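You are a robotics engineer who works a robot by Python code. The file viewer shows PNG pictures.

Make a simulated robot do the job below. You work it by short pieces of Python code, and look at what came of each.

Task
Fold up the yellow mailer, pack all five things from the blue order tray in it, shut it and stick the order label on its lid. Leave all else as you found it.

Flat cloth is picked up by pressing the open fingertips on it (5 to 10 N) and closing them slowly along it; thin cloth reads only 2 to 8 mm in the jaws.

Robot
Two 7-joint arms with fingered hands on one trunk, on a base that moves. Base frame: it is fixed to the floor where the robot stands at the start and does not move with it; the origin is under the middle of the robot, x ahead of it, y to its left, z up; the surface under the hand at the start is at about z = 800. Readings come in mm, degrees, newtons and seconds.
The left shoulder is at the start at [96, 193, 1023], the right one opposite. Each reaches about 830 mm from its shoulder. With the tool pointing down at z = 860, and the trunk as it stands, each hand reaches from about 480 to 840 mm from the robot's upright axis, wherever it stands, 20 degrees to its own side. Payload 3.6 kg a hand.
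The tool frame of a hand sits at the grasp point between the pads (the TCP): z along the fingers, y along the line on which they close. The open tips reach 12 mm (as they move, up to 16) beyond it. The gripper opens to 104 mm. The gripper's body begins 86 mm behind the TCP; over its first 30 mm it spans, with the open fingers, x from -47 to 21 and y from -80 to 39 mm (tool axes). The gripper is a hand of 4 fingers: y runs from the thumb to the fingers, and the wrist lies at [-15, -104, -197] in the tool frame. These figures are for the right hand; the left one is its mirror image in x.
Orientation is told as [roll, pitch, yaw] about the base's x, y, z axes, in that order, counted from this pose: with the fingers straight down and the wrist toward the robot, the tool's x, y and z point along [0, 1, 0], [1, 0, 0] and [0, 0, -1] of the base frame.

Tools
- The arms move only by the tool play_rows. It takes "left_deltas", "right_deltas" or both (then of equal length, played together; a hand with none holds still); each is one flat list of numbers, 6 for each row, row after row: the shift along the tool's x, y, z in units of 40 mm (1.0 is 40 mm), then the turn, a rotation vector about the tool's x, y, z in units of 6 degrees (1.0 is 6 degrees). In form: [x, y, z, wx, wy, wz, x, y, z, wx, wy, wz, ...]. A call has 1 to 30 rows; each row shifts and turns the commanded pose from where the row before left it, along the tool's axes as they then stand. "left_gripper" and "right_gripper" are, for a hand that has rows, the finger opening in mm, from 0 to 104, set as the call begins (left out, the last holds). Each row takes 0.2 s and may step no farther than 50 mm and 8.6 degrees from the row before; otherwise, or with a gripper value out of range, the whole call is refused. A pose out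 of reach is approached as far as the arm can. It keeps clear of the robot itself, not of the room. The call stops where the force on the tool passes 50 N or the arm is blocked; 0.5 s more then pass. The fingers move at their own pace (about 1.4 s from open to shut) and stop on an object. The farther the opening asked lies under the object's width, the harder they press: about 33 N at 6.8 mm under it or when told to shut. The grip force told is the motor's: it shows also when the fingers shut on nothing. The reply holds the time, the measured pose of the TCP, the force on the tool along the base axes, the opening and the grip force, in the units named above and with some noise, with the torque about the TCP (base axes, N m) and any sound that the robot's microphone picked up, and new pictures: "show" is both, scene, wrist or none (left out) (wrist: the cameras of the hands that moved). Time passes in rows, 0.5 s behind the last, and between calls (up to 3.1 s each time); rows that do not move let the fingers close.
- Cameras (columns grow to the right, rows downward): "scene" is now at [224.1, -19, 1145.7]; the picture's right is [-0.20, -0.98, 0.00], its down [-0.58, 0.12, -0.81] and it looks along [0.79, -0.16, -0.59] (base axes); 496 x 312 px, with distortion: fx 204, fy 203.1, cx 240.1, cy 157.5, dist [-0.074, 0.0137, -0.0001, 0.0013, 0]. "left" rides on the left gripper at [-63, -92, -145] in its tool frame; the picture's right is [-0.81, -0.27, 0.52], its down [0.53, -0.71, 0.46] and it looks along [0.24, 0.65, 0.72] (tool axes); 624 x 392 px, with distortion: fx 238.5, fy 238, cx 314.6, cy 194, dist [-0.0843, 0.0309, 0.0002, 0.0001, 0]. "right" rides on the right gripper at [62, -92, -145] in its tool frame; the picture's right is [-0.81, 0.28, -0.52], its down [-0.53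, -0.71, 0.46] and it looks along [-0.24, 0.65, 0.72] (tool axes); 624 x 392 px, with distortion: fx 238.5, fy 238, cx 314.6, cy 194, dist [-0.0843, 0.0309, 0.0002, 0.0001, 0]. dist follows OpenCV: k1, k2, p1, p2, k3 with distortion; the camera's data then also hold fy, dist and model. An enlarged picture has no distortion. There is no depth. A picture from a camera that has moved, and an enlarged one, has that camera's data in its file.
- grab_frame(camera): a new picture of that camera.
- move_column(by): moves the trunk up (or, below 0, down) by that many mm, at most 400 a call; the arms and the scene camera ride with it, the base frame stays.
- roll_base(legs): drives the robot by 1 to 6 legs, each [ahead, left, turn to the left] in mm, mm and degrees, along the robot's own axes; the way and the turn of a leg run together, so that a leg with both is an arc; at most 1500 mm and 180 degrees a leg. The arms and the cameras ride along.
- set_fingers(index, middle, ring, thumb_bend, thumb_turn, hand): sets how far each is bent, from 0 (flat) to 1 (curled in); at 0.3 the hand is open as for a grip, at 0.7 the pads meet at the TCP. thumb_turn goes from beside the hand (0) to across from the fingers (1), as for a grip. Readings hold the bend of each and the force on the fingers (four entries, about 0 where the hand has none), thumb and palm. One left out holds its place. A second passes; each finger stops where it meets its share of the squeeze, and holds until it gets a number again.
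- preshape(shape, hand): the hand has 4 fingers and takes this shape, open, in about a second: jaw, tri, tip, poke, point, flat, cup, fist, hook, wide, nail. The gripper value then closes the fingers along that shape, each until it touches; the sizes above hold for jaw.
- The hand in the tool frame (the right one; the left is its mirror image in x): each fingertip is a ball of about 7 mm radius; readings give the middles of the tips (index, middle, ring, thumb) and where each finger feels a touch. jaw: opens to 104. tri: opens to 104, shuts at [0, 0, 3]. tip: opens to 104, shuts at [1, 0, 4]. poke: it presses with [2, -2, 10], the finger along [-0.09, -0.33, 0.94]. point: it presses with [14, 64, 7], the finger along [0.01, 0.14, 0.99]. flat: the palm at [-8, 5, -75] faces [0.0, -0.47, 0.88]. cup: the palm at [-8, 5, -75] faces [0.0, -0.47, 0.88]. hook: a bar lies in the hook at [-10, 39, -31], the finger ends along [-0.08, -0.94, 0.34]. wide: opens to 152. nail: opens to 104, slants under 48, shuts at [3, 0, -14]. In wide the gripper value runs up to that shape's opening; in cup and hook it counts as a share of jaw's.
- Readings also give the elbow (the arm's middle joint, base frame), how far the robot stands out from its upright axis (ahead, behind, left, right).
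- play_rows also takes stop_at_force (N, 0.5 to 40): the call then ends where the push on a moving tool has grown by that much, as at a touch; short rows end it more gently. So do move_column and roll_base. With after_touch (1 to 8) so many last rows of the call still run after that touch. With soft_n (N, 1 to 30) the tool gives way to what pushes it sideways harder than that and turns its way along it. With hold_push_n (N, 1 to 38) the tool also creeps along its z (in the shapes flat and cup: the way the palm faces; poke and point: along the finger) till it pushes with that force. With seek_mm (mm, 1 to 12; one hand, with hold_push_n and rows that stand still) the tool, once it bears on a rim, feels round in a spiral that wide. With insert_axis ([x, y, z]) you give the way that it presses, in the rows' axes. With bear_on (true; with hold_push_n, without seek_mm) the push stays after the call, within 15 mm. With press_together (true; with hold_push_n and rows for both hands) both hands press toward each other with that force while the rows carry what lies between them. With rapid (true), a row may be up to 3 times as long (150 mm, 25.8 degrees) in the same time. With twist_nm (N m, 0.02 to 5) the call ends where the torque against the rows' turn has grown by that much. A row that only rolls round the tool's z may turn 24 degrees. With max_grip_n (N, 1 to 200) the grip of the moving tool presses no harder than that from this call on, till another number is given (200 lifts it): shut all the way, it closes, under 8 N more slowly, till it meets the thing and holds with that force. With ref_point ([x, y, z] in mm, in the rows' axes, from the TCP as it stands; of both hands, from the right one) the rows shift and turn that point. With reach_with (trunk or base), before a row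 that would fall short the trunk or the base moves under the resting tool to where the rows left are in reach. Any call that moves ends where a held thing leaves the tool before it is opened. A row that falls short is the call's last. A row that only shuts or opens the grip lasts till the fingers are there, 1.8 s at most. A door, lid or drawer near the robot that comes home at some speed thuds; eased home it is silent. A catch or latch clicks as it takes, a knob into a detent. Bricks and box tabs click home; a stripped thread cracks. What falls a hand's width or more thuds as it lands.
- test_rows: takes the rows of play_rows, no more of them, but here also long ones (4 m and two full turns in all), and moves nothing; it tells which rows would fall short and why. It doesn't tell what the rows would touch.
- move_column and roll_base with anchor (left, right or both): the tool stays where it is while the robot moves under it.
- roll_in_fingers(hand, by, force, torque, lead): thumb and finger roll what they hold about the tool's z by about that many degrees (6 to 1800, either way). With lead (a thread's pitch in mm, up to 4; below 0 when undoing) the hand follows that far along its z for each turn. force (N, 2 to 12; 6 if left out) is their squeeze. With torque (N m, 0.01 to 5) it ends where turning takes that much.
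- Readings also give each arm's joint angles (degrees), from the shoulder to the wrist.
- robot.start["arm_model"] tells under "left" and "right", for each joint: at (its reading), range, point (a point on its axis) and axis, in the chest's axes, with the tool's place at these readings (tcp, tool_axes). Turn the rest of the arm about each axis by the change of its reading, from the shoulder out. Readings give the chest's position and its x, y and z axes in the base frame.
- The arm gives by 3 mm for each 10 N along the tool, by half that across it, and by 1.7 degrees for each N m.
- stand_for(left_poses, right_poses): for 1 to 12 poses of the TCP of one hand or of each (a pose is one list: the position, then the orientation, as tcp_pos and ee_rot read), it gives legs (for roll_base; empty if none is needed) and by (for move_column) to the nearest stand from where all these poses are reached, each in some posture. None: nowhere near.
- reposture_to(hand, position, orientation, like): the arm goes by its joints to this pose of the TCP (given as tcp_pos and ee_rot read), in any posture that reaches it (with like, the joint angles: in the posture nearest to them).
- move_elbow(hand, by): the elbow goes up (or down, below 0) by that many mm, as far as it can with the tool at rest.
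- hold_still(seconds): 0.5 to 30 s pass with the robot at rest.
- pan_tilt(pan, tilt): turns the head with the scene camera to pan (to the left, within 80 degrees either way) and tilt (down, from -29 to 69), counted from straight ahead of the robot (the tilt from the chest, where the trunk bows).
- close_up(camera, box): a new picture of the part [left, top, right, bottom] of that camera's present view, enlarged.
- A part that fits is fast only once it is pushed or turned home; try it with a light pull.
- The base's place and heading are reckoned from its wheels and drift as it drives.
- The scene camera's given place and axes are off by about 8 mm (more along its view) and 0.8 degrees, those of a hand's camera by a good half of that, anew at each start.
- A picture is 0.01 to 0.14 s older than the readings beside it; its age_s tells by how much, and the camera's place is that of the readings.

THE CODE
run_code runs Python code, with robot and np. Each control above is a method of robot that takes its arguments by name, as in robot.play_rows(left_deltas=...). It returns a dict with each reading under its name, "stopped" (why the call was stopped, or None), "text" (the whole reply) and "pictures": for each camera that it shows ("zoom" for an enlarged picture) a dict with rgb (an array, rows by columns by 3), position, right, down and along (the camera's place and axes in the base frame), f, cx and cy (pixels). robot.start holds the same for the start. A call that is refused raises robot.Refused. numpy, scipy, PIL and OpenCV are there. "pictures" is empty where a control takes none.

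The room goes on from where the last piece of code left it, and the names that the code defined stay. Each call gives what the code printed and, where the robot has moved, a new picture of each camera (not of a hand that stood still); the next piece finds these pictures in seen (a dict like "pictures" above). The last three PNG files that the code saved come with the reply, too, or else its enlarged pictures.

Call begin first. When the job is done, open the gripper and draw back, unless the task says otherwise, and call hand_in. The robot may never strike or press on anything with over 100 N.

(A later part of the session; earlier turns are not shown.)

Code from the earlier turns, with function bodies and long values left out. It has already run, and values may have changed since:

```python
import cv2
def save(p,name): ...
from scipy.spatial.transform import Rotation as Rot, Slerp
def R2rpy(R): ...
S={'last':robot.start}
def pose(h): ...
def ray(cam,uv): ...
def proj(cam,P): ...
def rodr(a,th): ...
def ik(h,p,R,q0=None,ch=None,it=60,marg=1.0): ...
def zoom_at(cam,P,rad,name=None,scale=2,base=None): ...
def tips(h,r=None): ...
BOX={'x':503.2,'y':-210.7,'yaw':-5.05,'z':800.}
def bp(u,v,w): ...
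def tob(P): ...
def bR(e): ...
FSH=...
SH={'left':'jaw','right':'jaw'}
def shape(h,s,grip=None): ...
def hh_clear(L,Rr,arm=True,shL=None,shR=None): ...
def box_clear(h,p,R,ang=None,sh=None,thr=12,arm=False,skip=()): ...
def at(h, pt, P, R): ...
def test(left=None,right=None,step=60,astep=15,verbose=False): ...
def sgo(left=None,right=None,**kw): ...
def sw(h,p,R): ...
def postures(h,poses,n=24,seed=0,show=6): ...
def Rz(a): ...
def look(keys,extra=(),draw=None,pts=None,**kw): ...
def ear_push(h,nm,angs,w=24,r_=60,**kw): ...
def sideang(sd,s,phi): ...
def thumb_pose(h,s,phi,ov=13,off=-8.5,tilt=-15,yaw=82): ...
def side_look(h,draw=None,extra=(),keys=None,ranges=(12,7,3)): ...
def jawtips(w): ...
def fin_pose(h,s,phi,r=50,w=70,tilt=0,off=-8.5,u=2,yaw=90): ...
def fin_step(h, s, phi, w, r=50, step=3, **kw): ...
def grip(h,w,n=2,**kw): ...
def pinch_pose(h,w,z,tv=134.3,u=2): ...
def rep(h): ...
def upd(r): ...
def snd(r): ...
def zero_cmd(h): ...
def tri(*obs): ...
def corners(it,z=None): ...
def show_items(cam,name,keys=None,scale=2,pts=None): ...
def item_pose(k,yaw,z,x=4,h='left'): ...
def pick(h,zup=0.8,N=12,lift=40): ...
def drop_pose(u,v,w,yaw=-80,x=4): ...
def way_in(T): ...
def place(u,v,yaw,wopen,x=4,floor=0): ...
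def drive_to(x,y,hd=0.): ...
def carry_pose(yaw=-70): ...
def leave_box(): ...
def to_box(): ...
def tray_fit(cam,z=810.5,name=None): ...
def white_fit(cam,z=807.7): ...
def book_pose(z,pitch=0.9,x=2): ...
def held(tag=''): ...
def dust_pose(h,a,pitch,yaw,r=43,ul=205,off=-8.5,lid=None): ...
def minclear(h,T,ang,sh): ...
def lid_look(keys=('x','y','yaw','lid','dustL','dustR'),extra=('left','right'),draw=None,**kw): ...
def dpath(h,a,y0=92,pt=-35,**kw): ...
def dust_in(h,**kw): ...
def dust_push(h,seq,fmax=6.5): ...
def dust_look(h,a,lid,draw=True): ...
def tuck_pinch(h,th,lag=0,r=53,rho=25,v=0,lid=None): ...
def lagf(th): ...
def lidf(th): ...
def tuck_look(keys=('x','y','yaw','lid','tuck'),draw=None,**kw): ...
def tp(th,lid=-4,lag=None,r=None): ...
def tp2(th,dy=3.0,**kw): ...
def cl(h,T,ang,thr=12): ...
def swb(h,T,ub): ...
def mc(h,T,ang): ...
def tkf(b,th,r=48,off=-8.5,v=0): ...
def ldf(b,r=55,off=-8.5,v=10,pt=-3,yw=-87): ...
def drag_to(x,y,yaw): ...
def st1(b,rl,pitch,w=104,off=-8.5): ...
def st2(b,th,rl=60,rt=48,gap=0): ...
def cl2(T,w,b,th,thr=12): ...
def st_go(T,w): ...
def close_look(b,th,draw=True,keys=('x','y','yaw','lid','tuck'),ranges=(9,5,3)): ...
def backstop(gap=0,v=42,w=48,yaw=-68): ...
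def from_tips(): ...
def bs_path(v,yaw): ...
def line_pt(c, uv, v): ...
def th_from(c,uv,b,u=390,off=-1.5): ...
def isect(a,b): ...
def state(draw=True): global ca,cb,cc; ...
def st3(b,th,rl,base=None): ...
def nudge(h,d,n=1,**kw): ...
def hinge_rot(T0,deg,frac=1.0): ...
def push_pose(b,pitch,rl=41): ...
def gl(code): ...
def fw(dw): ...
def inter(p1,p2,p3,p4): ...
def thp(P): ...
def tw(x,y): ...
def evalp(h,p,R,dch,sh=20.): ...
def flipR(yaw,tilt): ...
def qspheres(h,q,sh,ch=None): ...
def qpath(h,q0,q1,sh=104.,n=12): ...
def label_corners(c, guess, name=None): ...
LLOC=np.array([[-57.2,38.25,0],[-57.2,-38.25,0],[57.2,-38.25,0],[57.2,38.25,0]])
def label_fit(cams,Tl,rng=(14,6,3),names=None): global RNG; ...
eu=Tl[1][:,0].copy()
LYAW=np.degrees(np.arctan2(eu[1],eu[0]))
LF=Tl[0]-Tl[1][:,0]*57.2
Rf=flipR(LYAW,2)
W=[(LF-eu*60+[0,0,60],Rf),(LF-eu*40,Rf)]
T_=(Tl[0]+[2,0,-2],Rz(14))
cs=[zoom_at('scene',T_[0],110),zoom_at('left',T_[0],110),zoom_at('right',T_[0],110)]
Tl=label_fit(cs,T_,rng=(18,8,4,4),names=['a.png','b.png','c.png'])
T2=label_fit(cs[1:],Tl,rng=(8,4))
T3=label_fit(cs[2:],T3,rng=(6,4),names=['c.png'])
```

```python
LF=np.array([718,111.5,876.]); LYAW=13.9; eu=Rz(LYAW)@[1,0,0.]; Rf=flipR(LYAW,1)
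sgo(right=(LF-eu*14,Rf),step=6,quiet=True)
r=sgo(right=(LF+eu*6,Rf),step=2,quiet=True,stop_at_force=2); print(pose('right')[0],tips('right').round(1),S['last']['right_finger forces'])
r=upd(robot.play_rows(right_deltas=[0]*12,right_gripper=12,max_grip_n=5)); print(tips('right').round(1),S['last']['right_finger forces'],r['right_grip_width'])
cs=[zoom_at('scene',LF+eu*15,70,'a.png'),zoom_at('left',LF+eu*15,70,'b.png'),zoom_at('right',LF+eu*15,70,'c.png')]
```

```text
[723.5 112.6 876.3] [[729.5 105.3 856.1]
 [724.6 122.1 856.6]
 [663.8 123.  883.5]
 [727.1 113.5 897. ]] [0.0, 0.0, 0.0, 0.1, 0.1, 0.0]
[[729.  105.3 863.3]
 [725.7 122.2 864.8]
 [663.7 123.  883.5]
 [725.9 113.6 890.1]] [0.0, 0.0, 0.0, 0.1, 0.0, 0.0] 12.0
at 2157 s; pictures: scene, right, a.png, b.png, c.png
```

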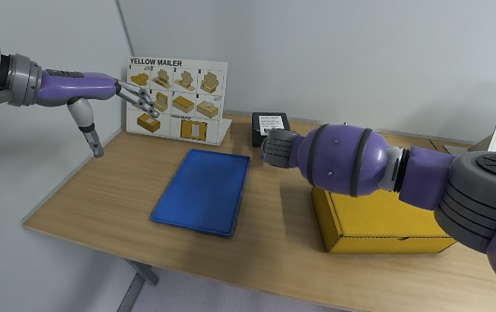

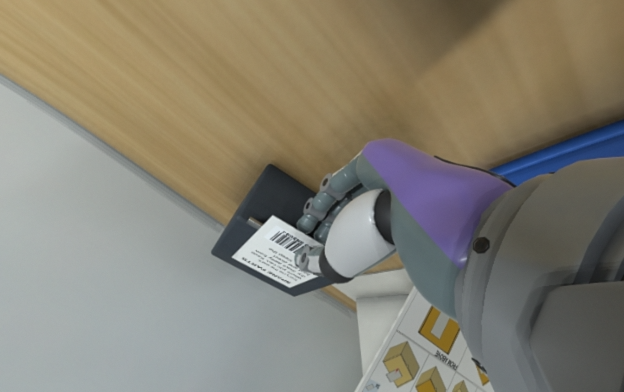

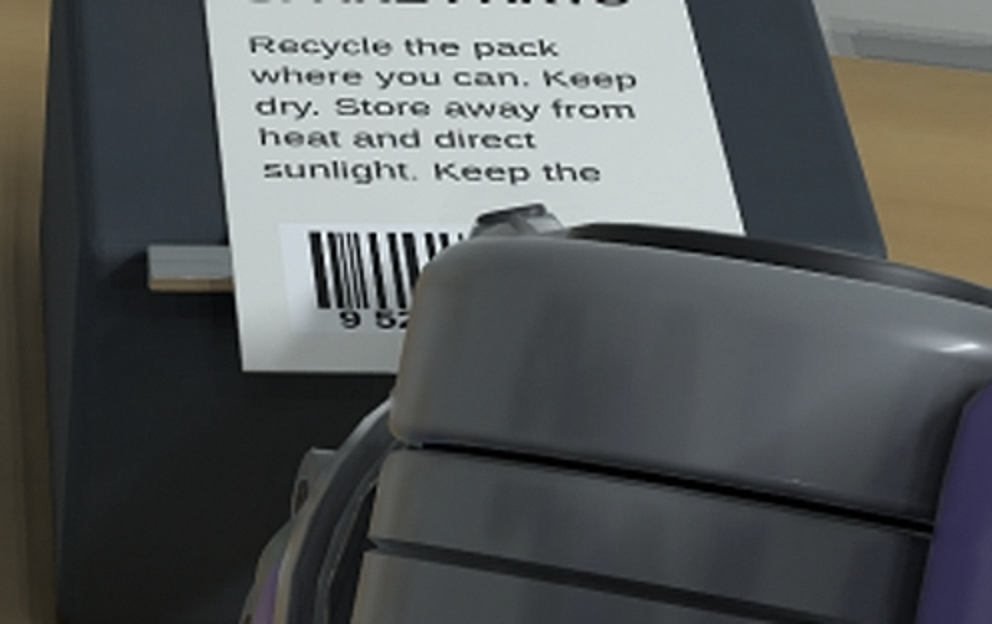

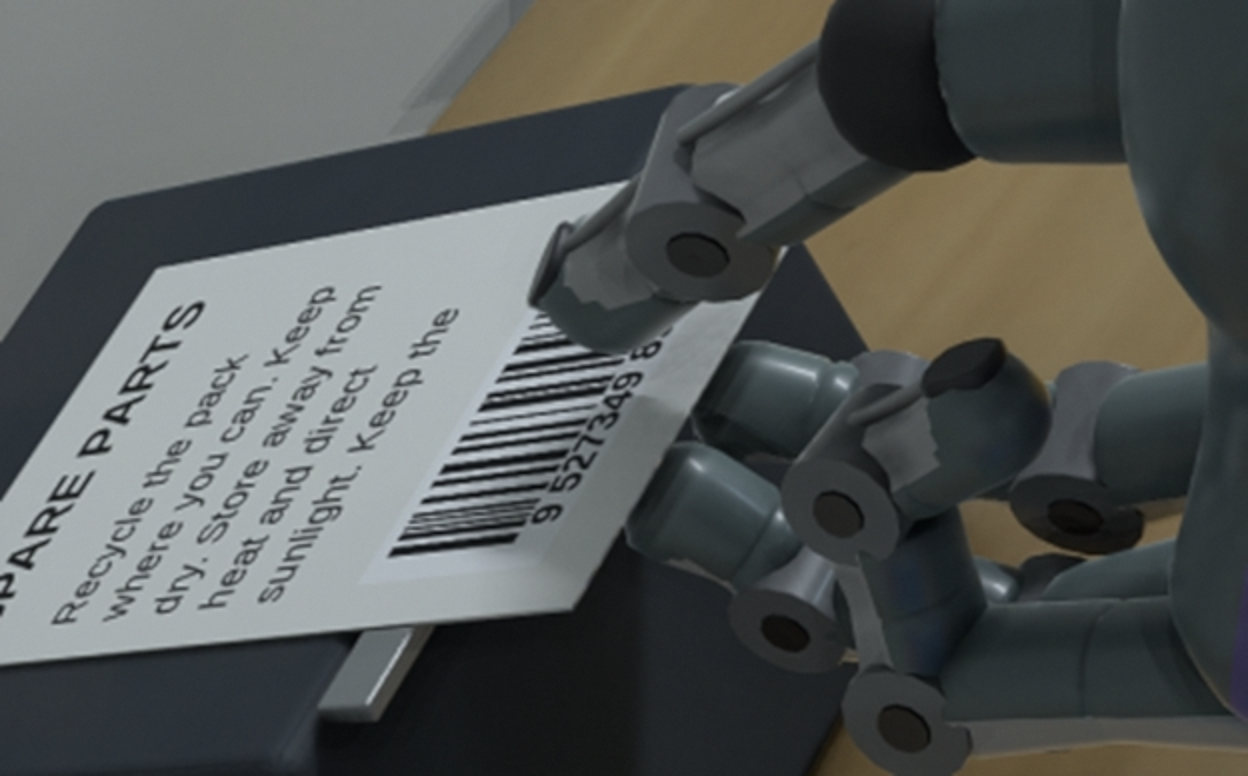

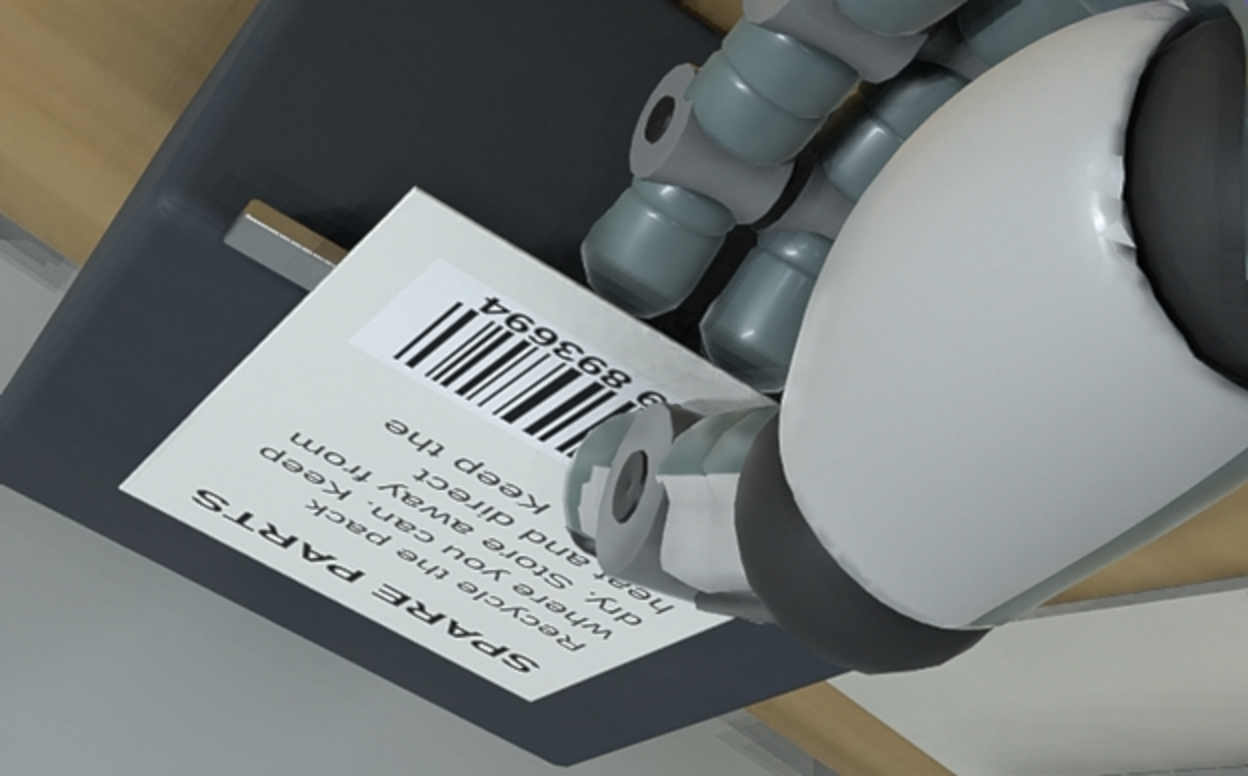

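```python
r=sgo(right=(LF+eu*8.3,Rf),step=1,quiet=True,stop_at_force=2); print(pose('right')[0],S['last']['right_finger forces'])
r=upd(robot.play_rows(right_deltas=[0]*12,right_gripper=5,max_grip_n=5)); print(tips('right').round(1).tolist(),S['last']['right_finger forces'],r['right_grip_width'])
r=upd(robot.play_rows(right_deltas=[0]*30,right_gripper=0,max_grip_n=5)); print(tips('right').round(1).tolist(),S['last']['right_finger forces'],r['right_grip_width'],r['right_grasp_force'],r['right_mean force'],r['right_fingertips'],r.get('right_touch'))
SH['right']=0.
cs=[zoom_at('scene',LF+eu*50,110,'a.png'),zoom_at('left',LF+eu*40,100,'b.png'),zoom_at('right',LF+eu*15,70,'c.png')]
```

```text
[727.1 113.5 875.8] [0.0, 0.0, 0.0, 0.1, 0.0, 0.1]
[[733.2, 107.0, 866.6], [728.3, 122.7, 865.8], [665.1, 124.0, 883.6], [728.8, 114.2, 883.2]] [0.0, 0.0, 0.1, 0.0, 0.1, 0.0] 4.9
[[733.8, 106.3, 870.9], [728.3, 123.5, 870.2], [659.8, 122.7, 883.1], [730.2, 114.2, 881.7]] [2.8, 2.7, 0.0, 0.1, 5.5, 0.1] 0.0 5.0 [0.13, -0.03, 0.1] [[8.6, 4.9, 4.8], [-9.4, 5.7, 3.6], [-25.2, -6.5, -63.1], [0.1, -5.8, 3.1]] [[8.1, -0.3, 4.3], [-8.4, 0.3, 4.2], None, [0.3, -0.1, 3.6]]
at 2161 s; pictures: scene, right, a.png, b.png, c.png
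```

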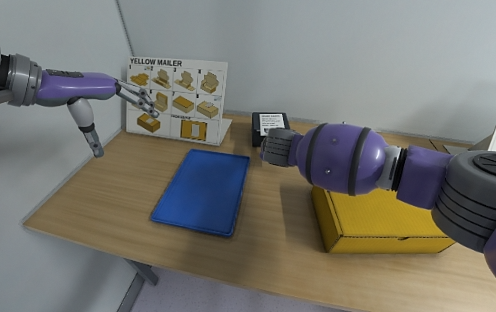

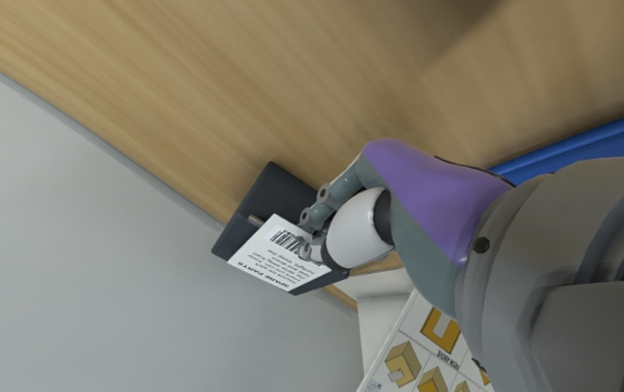

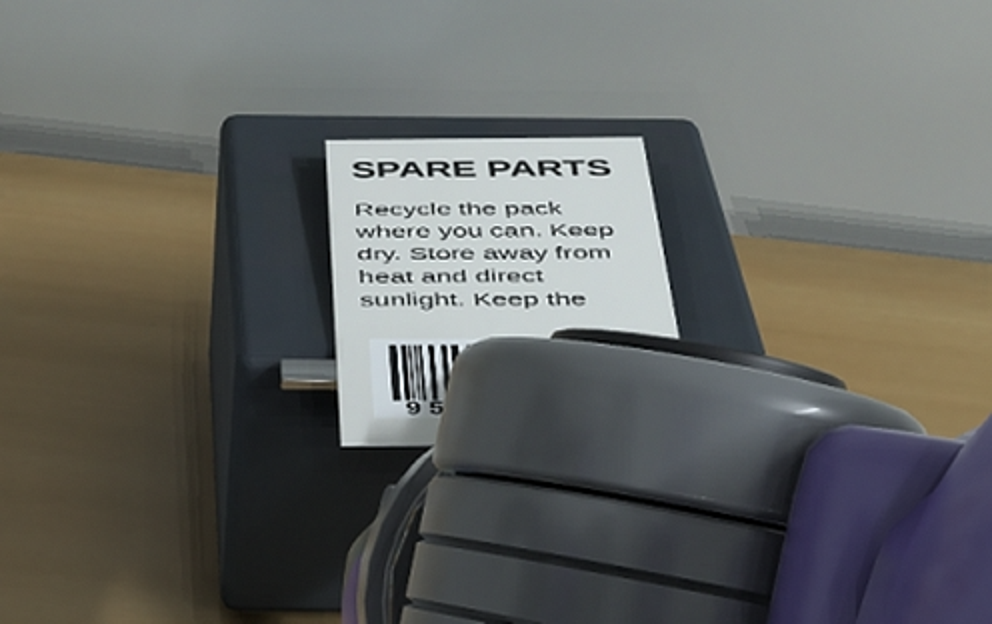

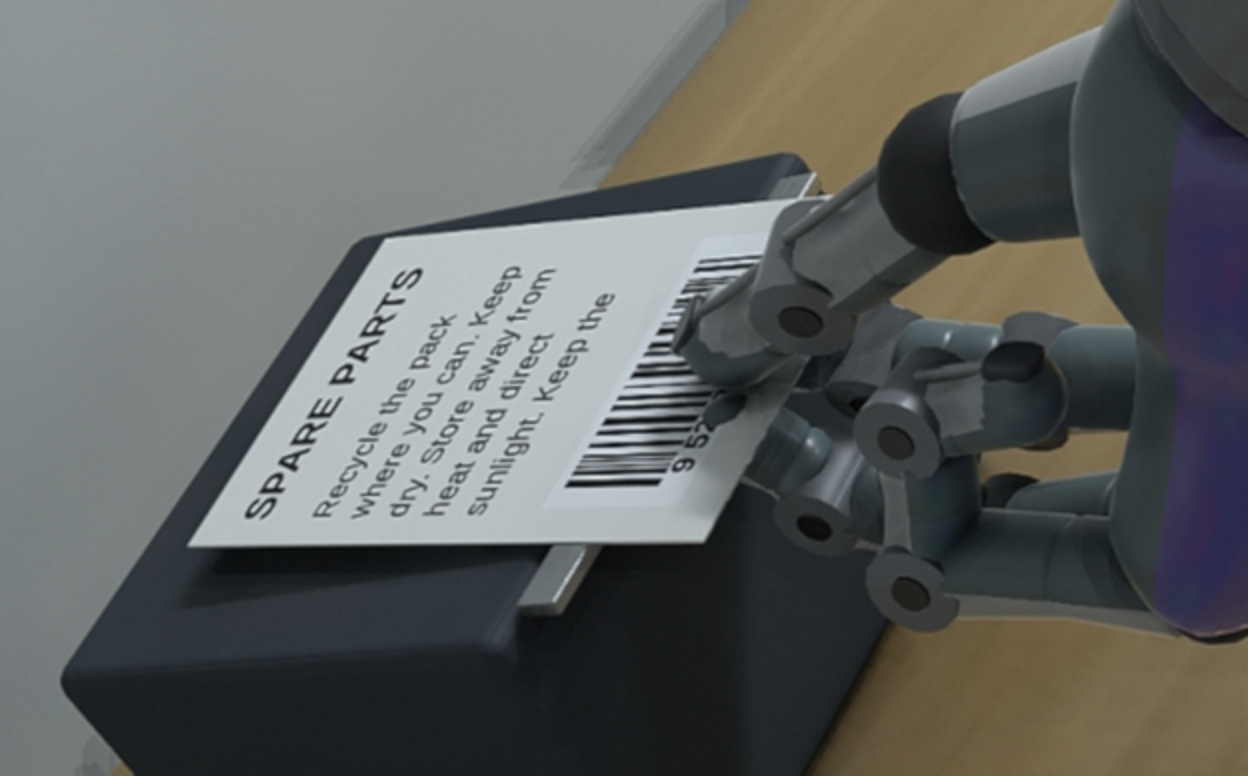

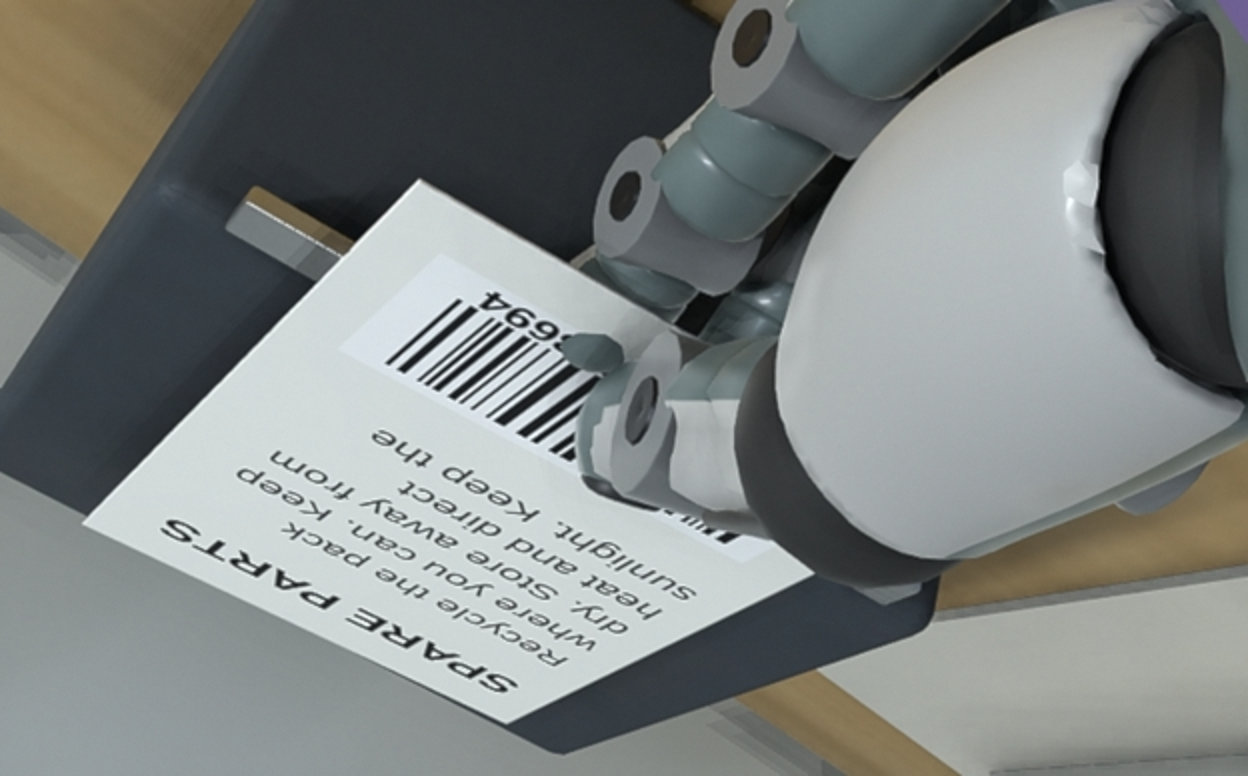

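```python
p,R=pose('right')
r=sgo(right=(p+[0,0,12]-eu*3,R),step=2,quiet=True,stop_at_force=4); print(S['last']['right_finger forces'],r['right_force'])
if not r['stopped']:
    r=sgo(right=[(p+[0,0,50]-eu*25,R),(p+[0,0,120]-eu*110,R)],step=10,quiet=True); print(S['last']['right_finger forces'],r['right_force'],r['right_fingertips'])
p,R=pose('right')
G=(p+R@[0,-5,49],R@np.c_[[0,0,1.],[-1,0,0],[0,-1,0]]@rodr(np.array([0,1.,0]),np.radians(-6)))
cs=[zoom_at('scene',G[0],130,'a.png'),zoom_at('left',G[0],130,'b.png'),zoom_at('right',G[0],100,'c.png')]
```

```text
[3.4, 2.5, 0.0, 0.0, 5.9, 0.0] [0.5, 0.2, 0.0]
[3.5, 2.5, 0.0, 0.1, 6.0, 0.0] [-0.9, -0.8, 0.4] [[9.3, 4.2, 5.4], [-9.4, 5.7, 3.6], [-26.1, -5.3, -63.3], [0.3, -6.7, 2.9]]
at 2166 s; pictures: scene, right, a.png, b.png, c.png
```

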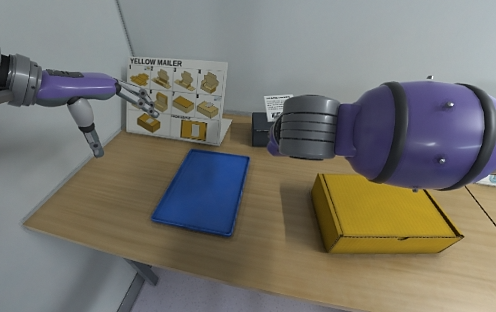

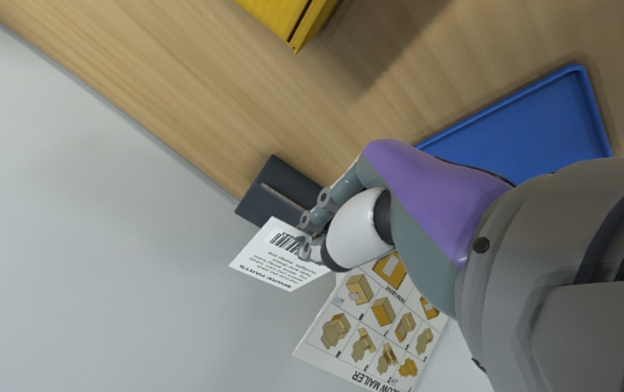

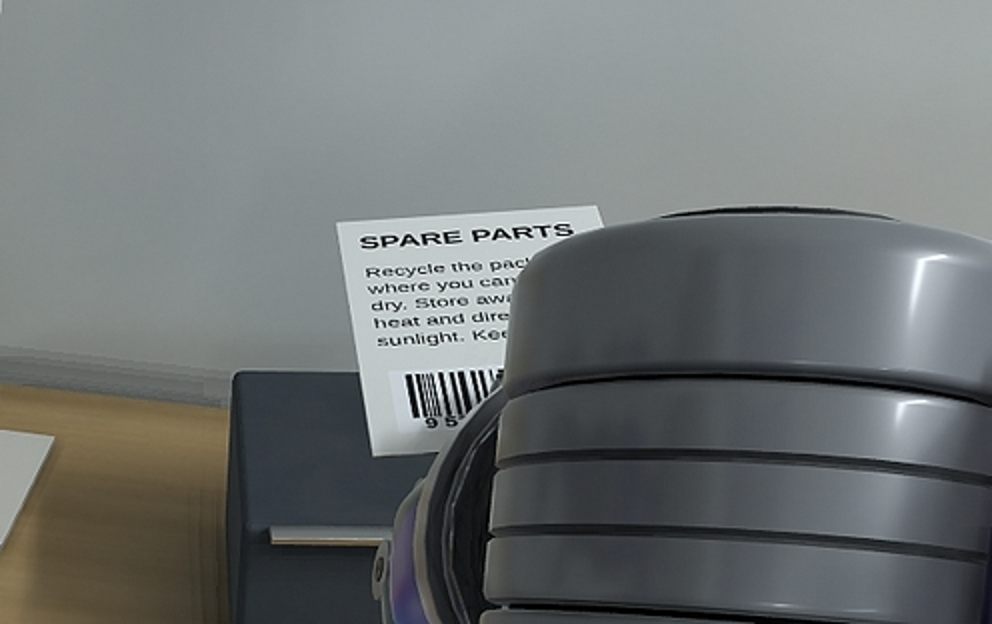

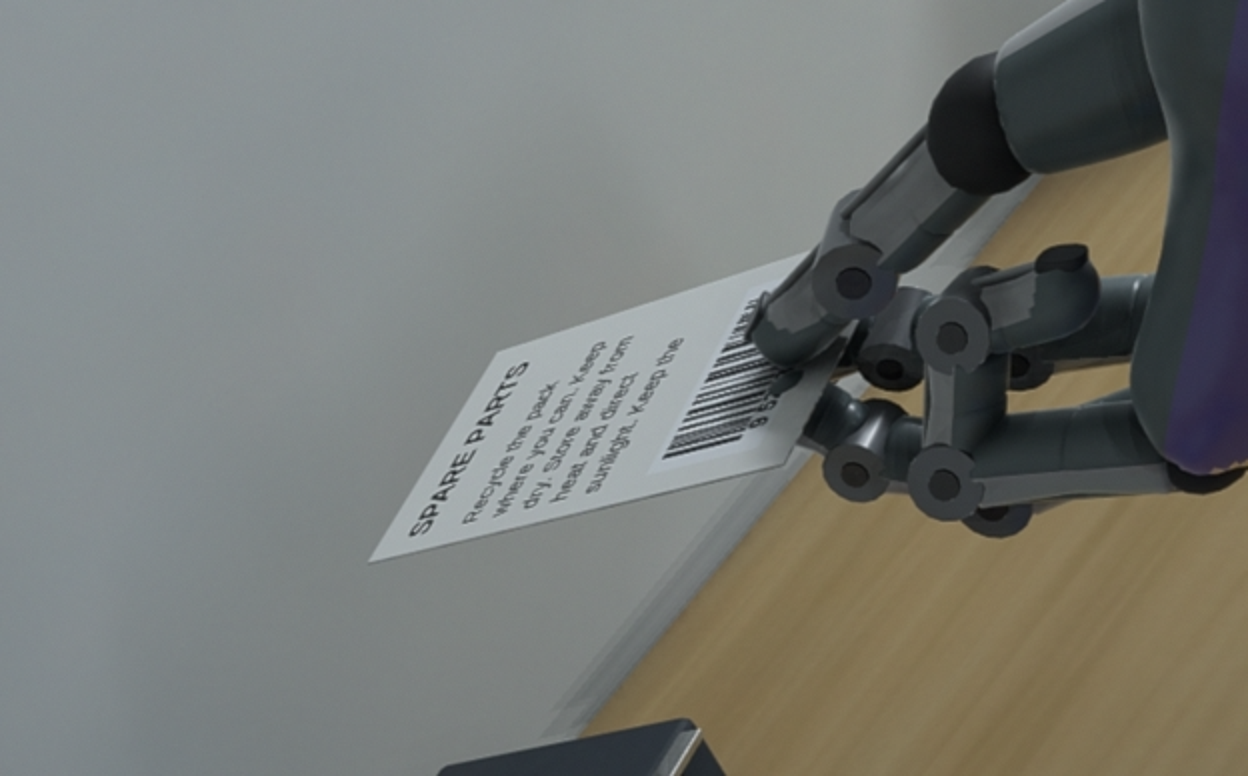

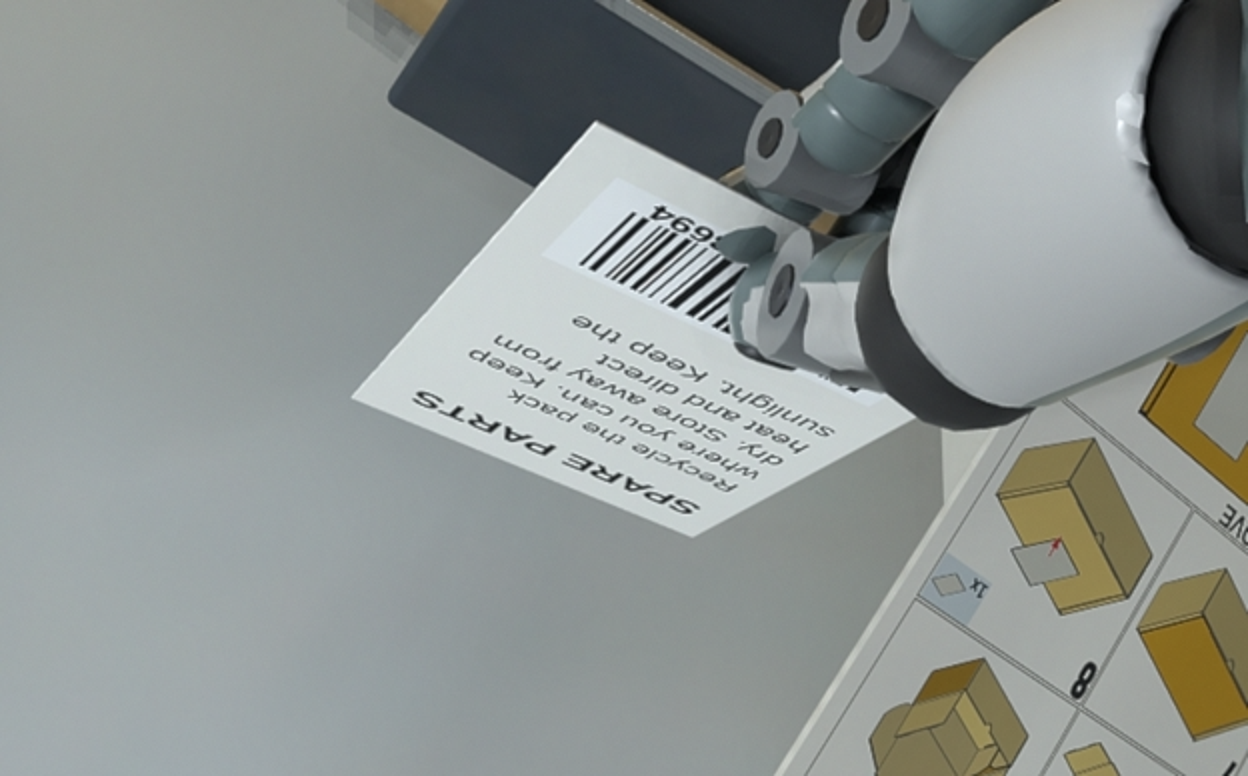

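```python
def fit_pts(obs,T0):
    from scipy.optimize import least_squares
    def res(x):
        Rx=Rot.from_rotvec(x[3:]/60).as_matrix()@T0[1]; Gx=T0[0]+x[:3]+LLOC@Rx.T; o=[]
        for c,i,uv in obs:
            d=ray(c,(np.array(uv,float)+.5)/2-.5)[0]; e=Gx[i]-c['position']; o.append(e-d*(e@d))
        return np.concatenate(o+[x*0.003])
    s=least_squares(res,np.zeros(6)); print('res',np.linalg.norm(s.fun[:-6].reshape(-1,3),axis=1).round(1))
    return T0[0]+s.x[:3],Rot.from_rotvec(s.x[3:]/60).as_matrix()@T0[1]
Tl=fit_pts([(cs[0],0,(372,456)),(cs[0],3,(337,222)),(cs[0],2,(597,206)),(cs[1],0,(783,464)),(cs[1],3,(369,562)),(cs[1],2,(497,352)),(cs[2],1,(596,121)),(cs[2],2,(351,397)),(cs[2],3,(695,537))],G)
p,R=pose('right'); LH=(R.T@(Tl[0]-p),R.T@Tl[1]); print(Tl[0],Rot.from_matrix(Tl[1]).as_euler('xyz',degrees=True),LH[0],(LH[0]+LLOC@LH[1].T).round(1))
r=drive_to(-15,-110,0); print(S['last']['right_finger forces'],S['last']['left_joint angles'])
r=upd(robot.pan_tilt(pan=0,tilt=42))
look(('x','y','yaw'),('left','right'),pts=((bp(0,0,60),200),),ranges=(9,5,3),draw=['a.png','b.png','c.png'])
```

```text
res [2.2 2.5 1.4 1.1 0.4 1.1 1.4 2.2 1.2]
[ 664.1  100.1 1001. ] [-4.2 -3.7 14.5] [-1.2 -5.9 44.9] [[-38.9   1.4 -12.2]
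 [ 37.4  -4.3 -12.1]
 [ 36.6 -13.1 102. ]
 [-39.7  -7.4 101.9]]
at [-17.0, -106.6, -0.1] None
[3.6, 2.6, 0.0, 0.1, 6.0, 0.1] [42.6, 136.6, -28.3, 129.7, 13.6, 14.7, 99.6]
x 531.1(0.3)  y -155.7(0.4)  yaw 12.4(0.1) | n 85 inl 0.94
at 2170 s; pictures: scene, right, left, a.png, b.png, c.png
```

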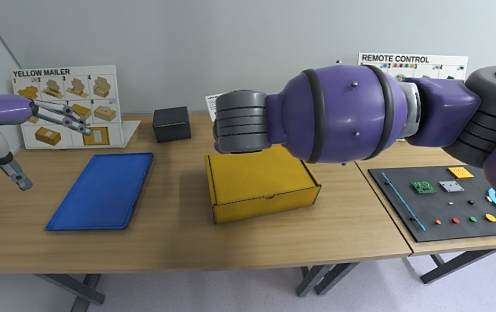

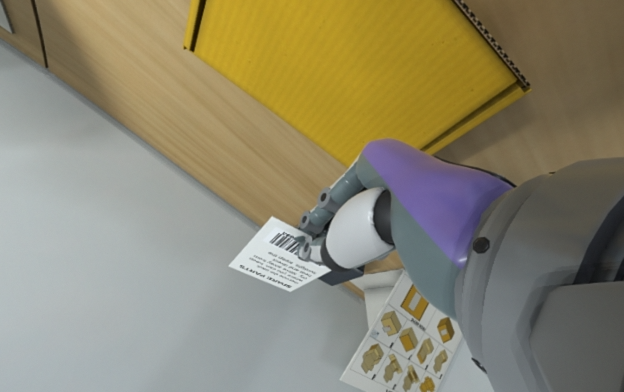

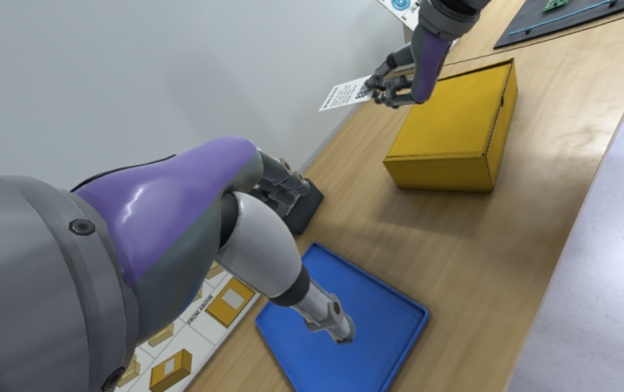

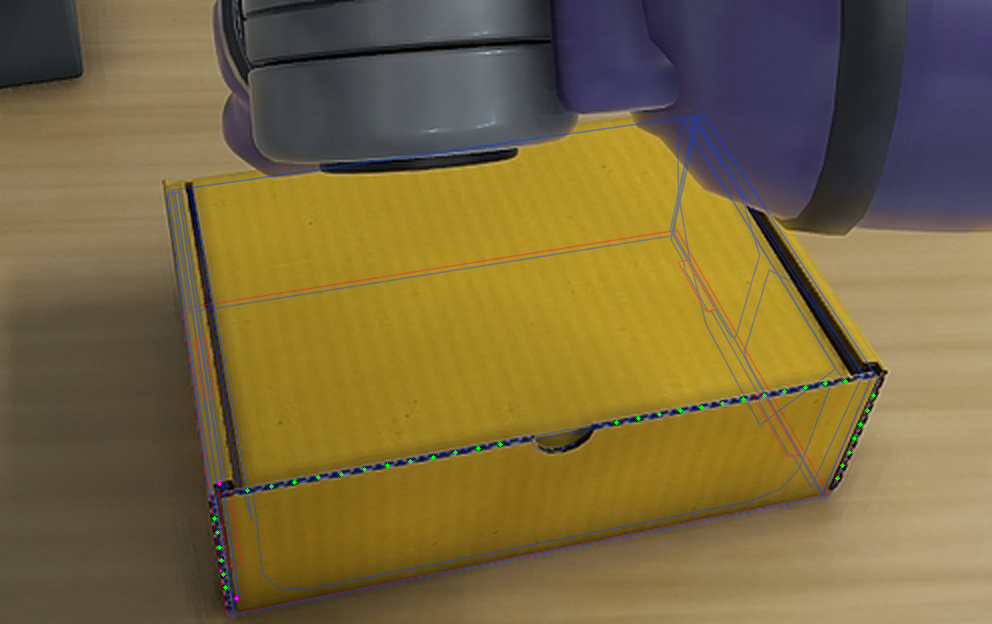

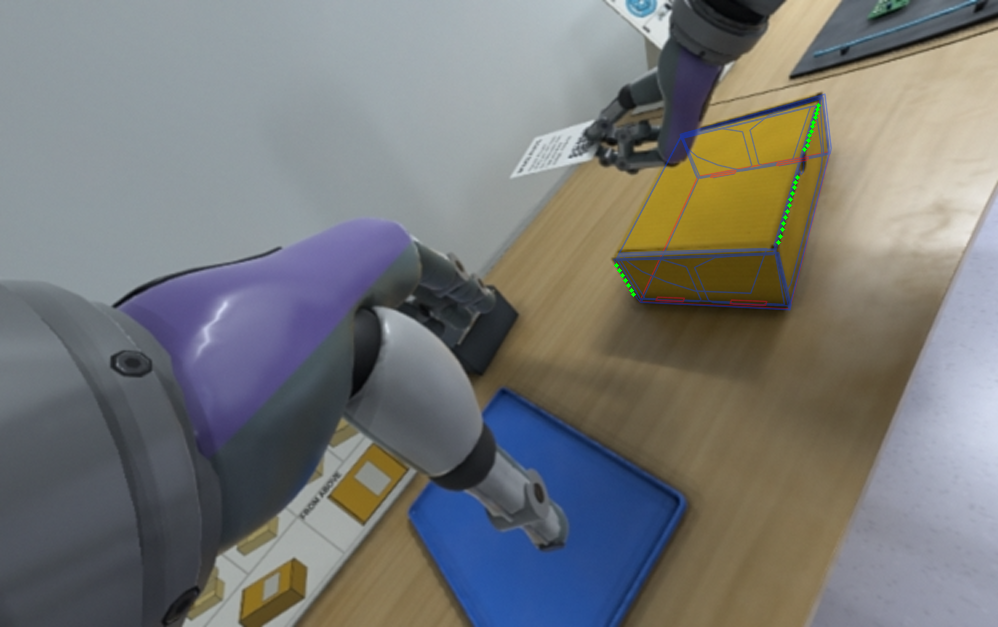

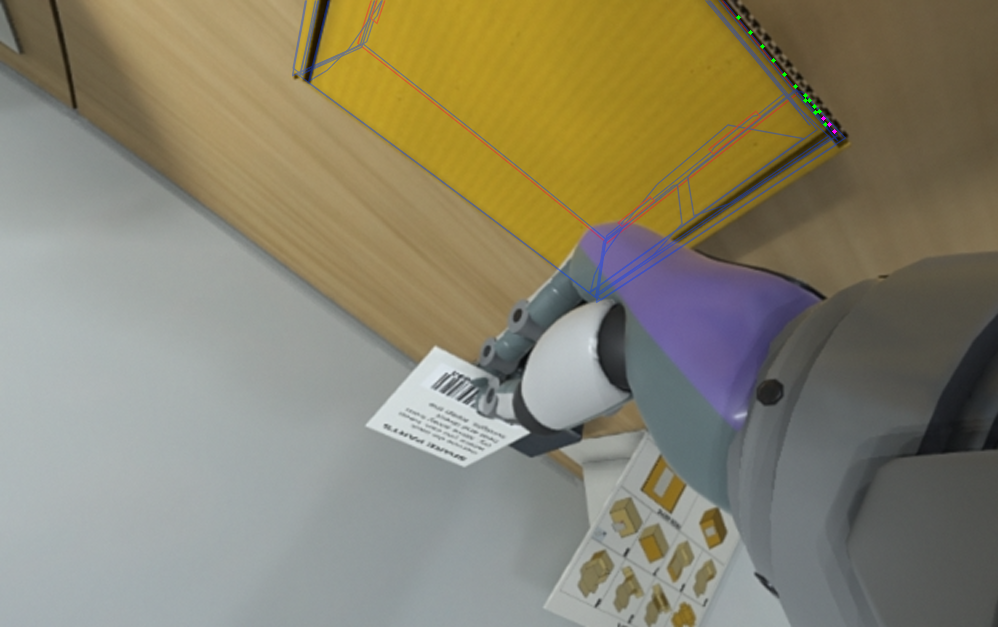

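```python
LV=-19.3; LU=58.0
def lid_w(u): return 76+(u+78)*(80.8-76)/159.4
def place(phi,dw=0,du=0,dv=0):
    Rl=Rz(BOX['yaw'])@rodr(np.array([0,1.,0]),np.radians(phi)); far=bp(LU+du,LV+dv,lid_w(LU)+dw); cen=far-Rl[:,0]*57.2
    Rh=Rl@LH[1].T; return cen-Rh@LH[0],Rh
for phi in (14,17,20,23):
    q=place(phi); print(phi,tob(q[0]).round(1),box_clear('right',*q,sh=0.,arm=True,thr=20),sw('right',*q))
print(test(right=[place(20,40),place(20)],verbose=True))
print(FSH.keys())
def pin(u,v,w,yaw=-80,pitch=-25): return at('left',[-2,-0.3,3.4],bp(u,v,w),bR([0,pitch,yaw]))
for yaw in (-60,-75,-90):
  for pit in (-15,-30):
    q=pin(50,LV,90,yaw,pit); print(yaw,pit,hh_clear(q,place(20),shL='poke',shR=0.),box_clear('left',*q,sh='poke',thr=15),sw('left',*q))
res=postures('left',[pin(50,LV+120,170,-80,-25),pin(50,LV,90,-80,-25)],n=20,show=6)
```

```text
14 [-42.  -20.  102.5] [('front', 'index', -2), ('front', 'middle', -5), ('front', 'ring', 0), ('lid', 'index', 4), ('lid', 'indextip', 8), ('lid', 'middle', -3), ('lid', 'middletip', 6), ('lid', 'ring', 6), ('lid', 'ringtip', 10), ('tuck', 'index', 3), ('tuck', 'middle', -3), ('tuck', 'ring', 5)] 302
17 [-40.7 -20.  107.7] [('front', 'index', 5), ('front', 'middle', -2), ('front', 'ring', 7), ('lid', 'index', 11), ('lid', 'indextip', 13), ('lid', 'middle', 3), ('lid', 'middletip', 12), ('lid', 'ring', 12), ('lid', 'ringtip', 16), ('tuck', 'index', 10), ('tuck', 'middle', 2), ('tuck', 'ring', 12)] 309
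20 [-39.1 -20.  112.8] [('front', 'index', 12), ('front', 'middle', 4), ('front', 'ring', 14), ('lid', 'index', 17), ('lid', 'indextip', 19), ('lid', 'middle', 9), ('lid', 'middletip', 18), ('lid', 'ring', 19), ('tuck', 'index', 17), ('tuck', 'middle', 9), ('tuck', 'ring', 19)] 318
23 [-37.2 -20.  117.9] [('front', 'index', 19), ('front', 'middle', 11), ('lid', 'middle', 16), ('tuck', 'middle', 16)] 328
every row is in reach
right 
True
dict_keys(['jaw', 'shut', 'point', 'poke', 'flat', 'nail', 'tip', 'nailT', 'hook', 'nailC'])
-60 -15 (30.4, 'cam', 'palm') [('lid', 'indextip', 6)] 453
-60 -30 (41.5, 'thumb', 'ringtip') [('lid', 'indextip', 6)] 431
-75 -15 (56.9, 'thumbtip', 'thumbtip') [('lid', 'indextip', 6)] 481
-75 -30 (57.0, 'thumb', 'ringtip') [('lid', 'indextip', 6)] 466
-90 -15 (61.0, 'index', 'thumbtip') [('lid', 'indextip', 6)] 516
-90 -30 (60.7, 'index', 'thumbtip') [('lid', 'indextip', 6)] 510
0 42 [116.  51. -86.  97. 122. -35. -40.] [111.  31. -93.  85. 113. -23. -35.] elbow [ 280.  309. 1108.]
0 41 [ 79.  34. -29.  97.  86. -68. -30.] [ 78.  18. -39.  85.  73. -57. -32.] elbow [279. 245. 967.]
0 40 [ 79.  33. -28.  97.  85. -69. -30.] [ 78.  17. -38.  85.  73. -58. -32.] elbow [280. 242. 964.]
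0 37 [ 77.  29. -23.  97.  82. -74. -31.] [ 76.  14. -34.  85.  69. -62. -34.] elbow [280. 226. 952.]
0 29 [ 73.  19. -11.  97.  73. -85. -33.] [ 71.   6. -22.  85.  61. -71. -39.] elbow [284. 179. 925.]
0 19 [ 72.   7.   0.  97.  63. -96. -38.] [ 69.  -4. -10.  85.  51. -80. -45.] elbow [288. 125. 912.]
at 2170 s; pictures: scene
```

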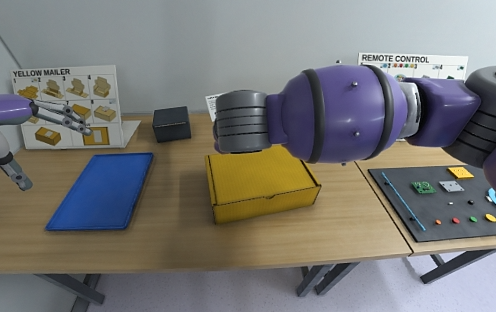

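```python
sgo(right=[place(10,90),place(22,45),place(22,25)],step=12,astep=4,quiet=True); print(S['last']['right_finger forces'],S['last']['right_joint angles'],S['last']['right_fingertips'])
PRE=pin(50,LV+230,200,-80,-25)
ql,err=ik('left',*PRE,[112,55,-80,100,118,-38,-40]); print(ql.round(),err,PRE[0])
qpath('left',S['last']['left_joint angles'],ql)
```

```text
[3.4, 2.5, 0.0, 0.0, 6.0, 0.0] [123.9, 41.4, -95.1, 126.3, 64.9, -76.1, -101.1] [[9.3, 4.2, 5.4], [-9.4, 5.7, 3.6], [-26.1, -5.3, -63.3], [0.3, -6.7, 2.9]]
[109.  65. -74.  97. 130. -49. -51.] 0.002282598947640051 [ 532.4   61.1 1002.7]
0 [ 416.  192. 1031.] low 1007.0 thumbtip xmax 487.0 ymax 374.0 other 306.0
1 [ 446.  223. 1050.] low 1018.0 thumbtip xmax 513.0 ymax 395.0 other 349.0
2 [ 468.  256. 1060.] low 1022.0 thumbtip xmax 532.0 ymax 414.0 other 375.0
3 [ 484.  286. 1058.] low 1018.0 thumbtip xmax 545.0 ymax 430.0 other 387.0
4 [ 496.  306. 1047.] low 1006.0 thumbtip xmax 556.0 ymax 443.0 other 395.0
5 [ 507.  314. 1028.] low 988.0 thumbtip xmax 568.0 ymax 452.0 other 399.0
6 [ 517.  307. 1007.] low 969.0 thumbtip xmax 580.0 ymax 457.0 other 396.0
7 [527. 286. 987.] low 953.0 thumbtip xmax 593.0 ymax 459.0 other 388.0
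8 [536. 252. 973.] low 941.0 thumbtip xmax 604.0 ymax 458.0 other 373.0
9 [542. 209. 967.] low 937.0 thumbtip xmax 611.0 ymax 453.0 other 348.0
10 [543. 161. 970.] low 940.0 thumbtip xmax 611.0 ymax 444.0 other 291.0
11 [540. 111. 982.] low 951.0 thumbtip xmax 603.0 ymax 433.0 other 232.0
12 [ 532.   61. 1003.] low 969.0 thumbtip xmax 585.0 ymax 418.0 other 178.0
at 2173 s; pictures: scene, right
```

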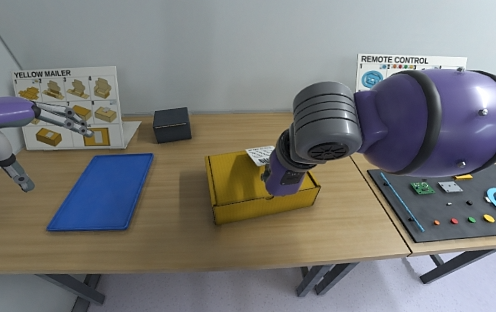

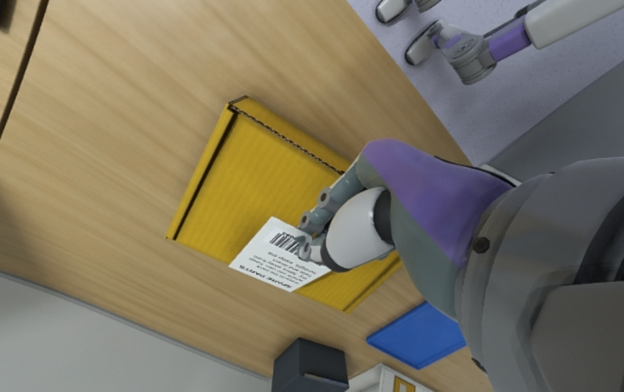

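```python
shape('left','poke')
r=upd(robot.reposture_to(hand='left',position=[float(x) for x in PRE[0]],orientation=[float(x) for x in R2rpy(PRE[1])],like=[float(x) for x in ql]))
print(r['stopped'],r['left_joint angles'],r['left_fingertips'],r['right_finger forces'])
q=pin(50,LV+90,135,-80,-25); print(hh_clear(q,pose('right'),shL='poke',shR=0.))
sgo(left=q,step=15,quiet=True)
cs=[zoom_at('scene',bp(0,0,90),170,'a.png'),zoom_at('left',bp(0,-10,95),150,'b.png'),zoom_at('right',bp(10,-10,90),170,'c.png')]
```

```text
None [107.7, 65.0, -71.8, 97.3, 128.8, -49.3, -50.7] [[-1.9, 1.2, 2.8], [9.3, -3.6, -46.7], [24.5, -6.6, -55.2], [-5.9, -2.7, -40.5]] [3.4, 3.0, 0.0, 0.0, 6.4, 0.1]
(87.2, 'index', 'ringtip')
at 2182 s; pictures: scene, left, a.png, b.png, c.png
```

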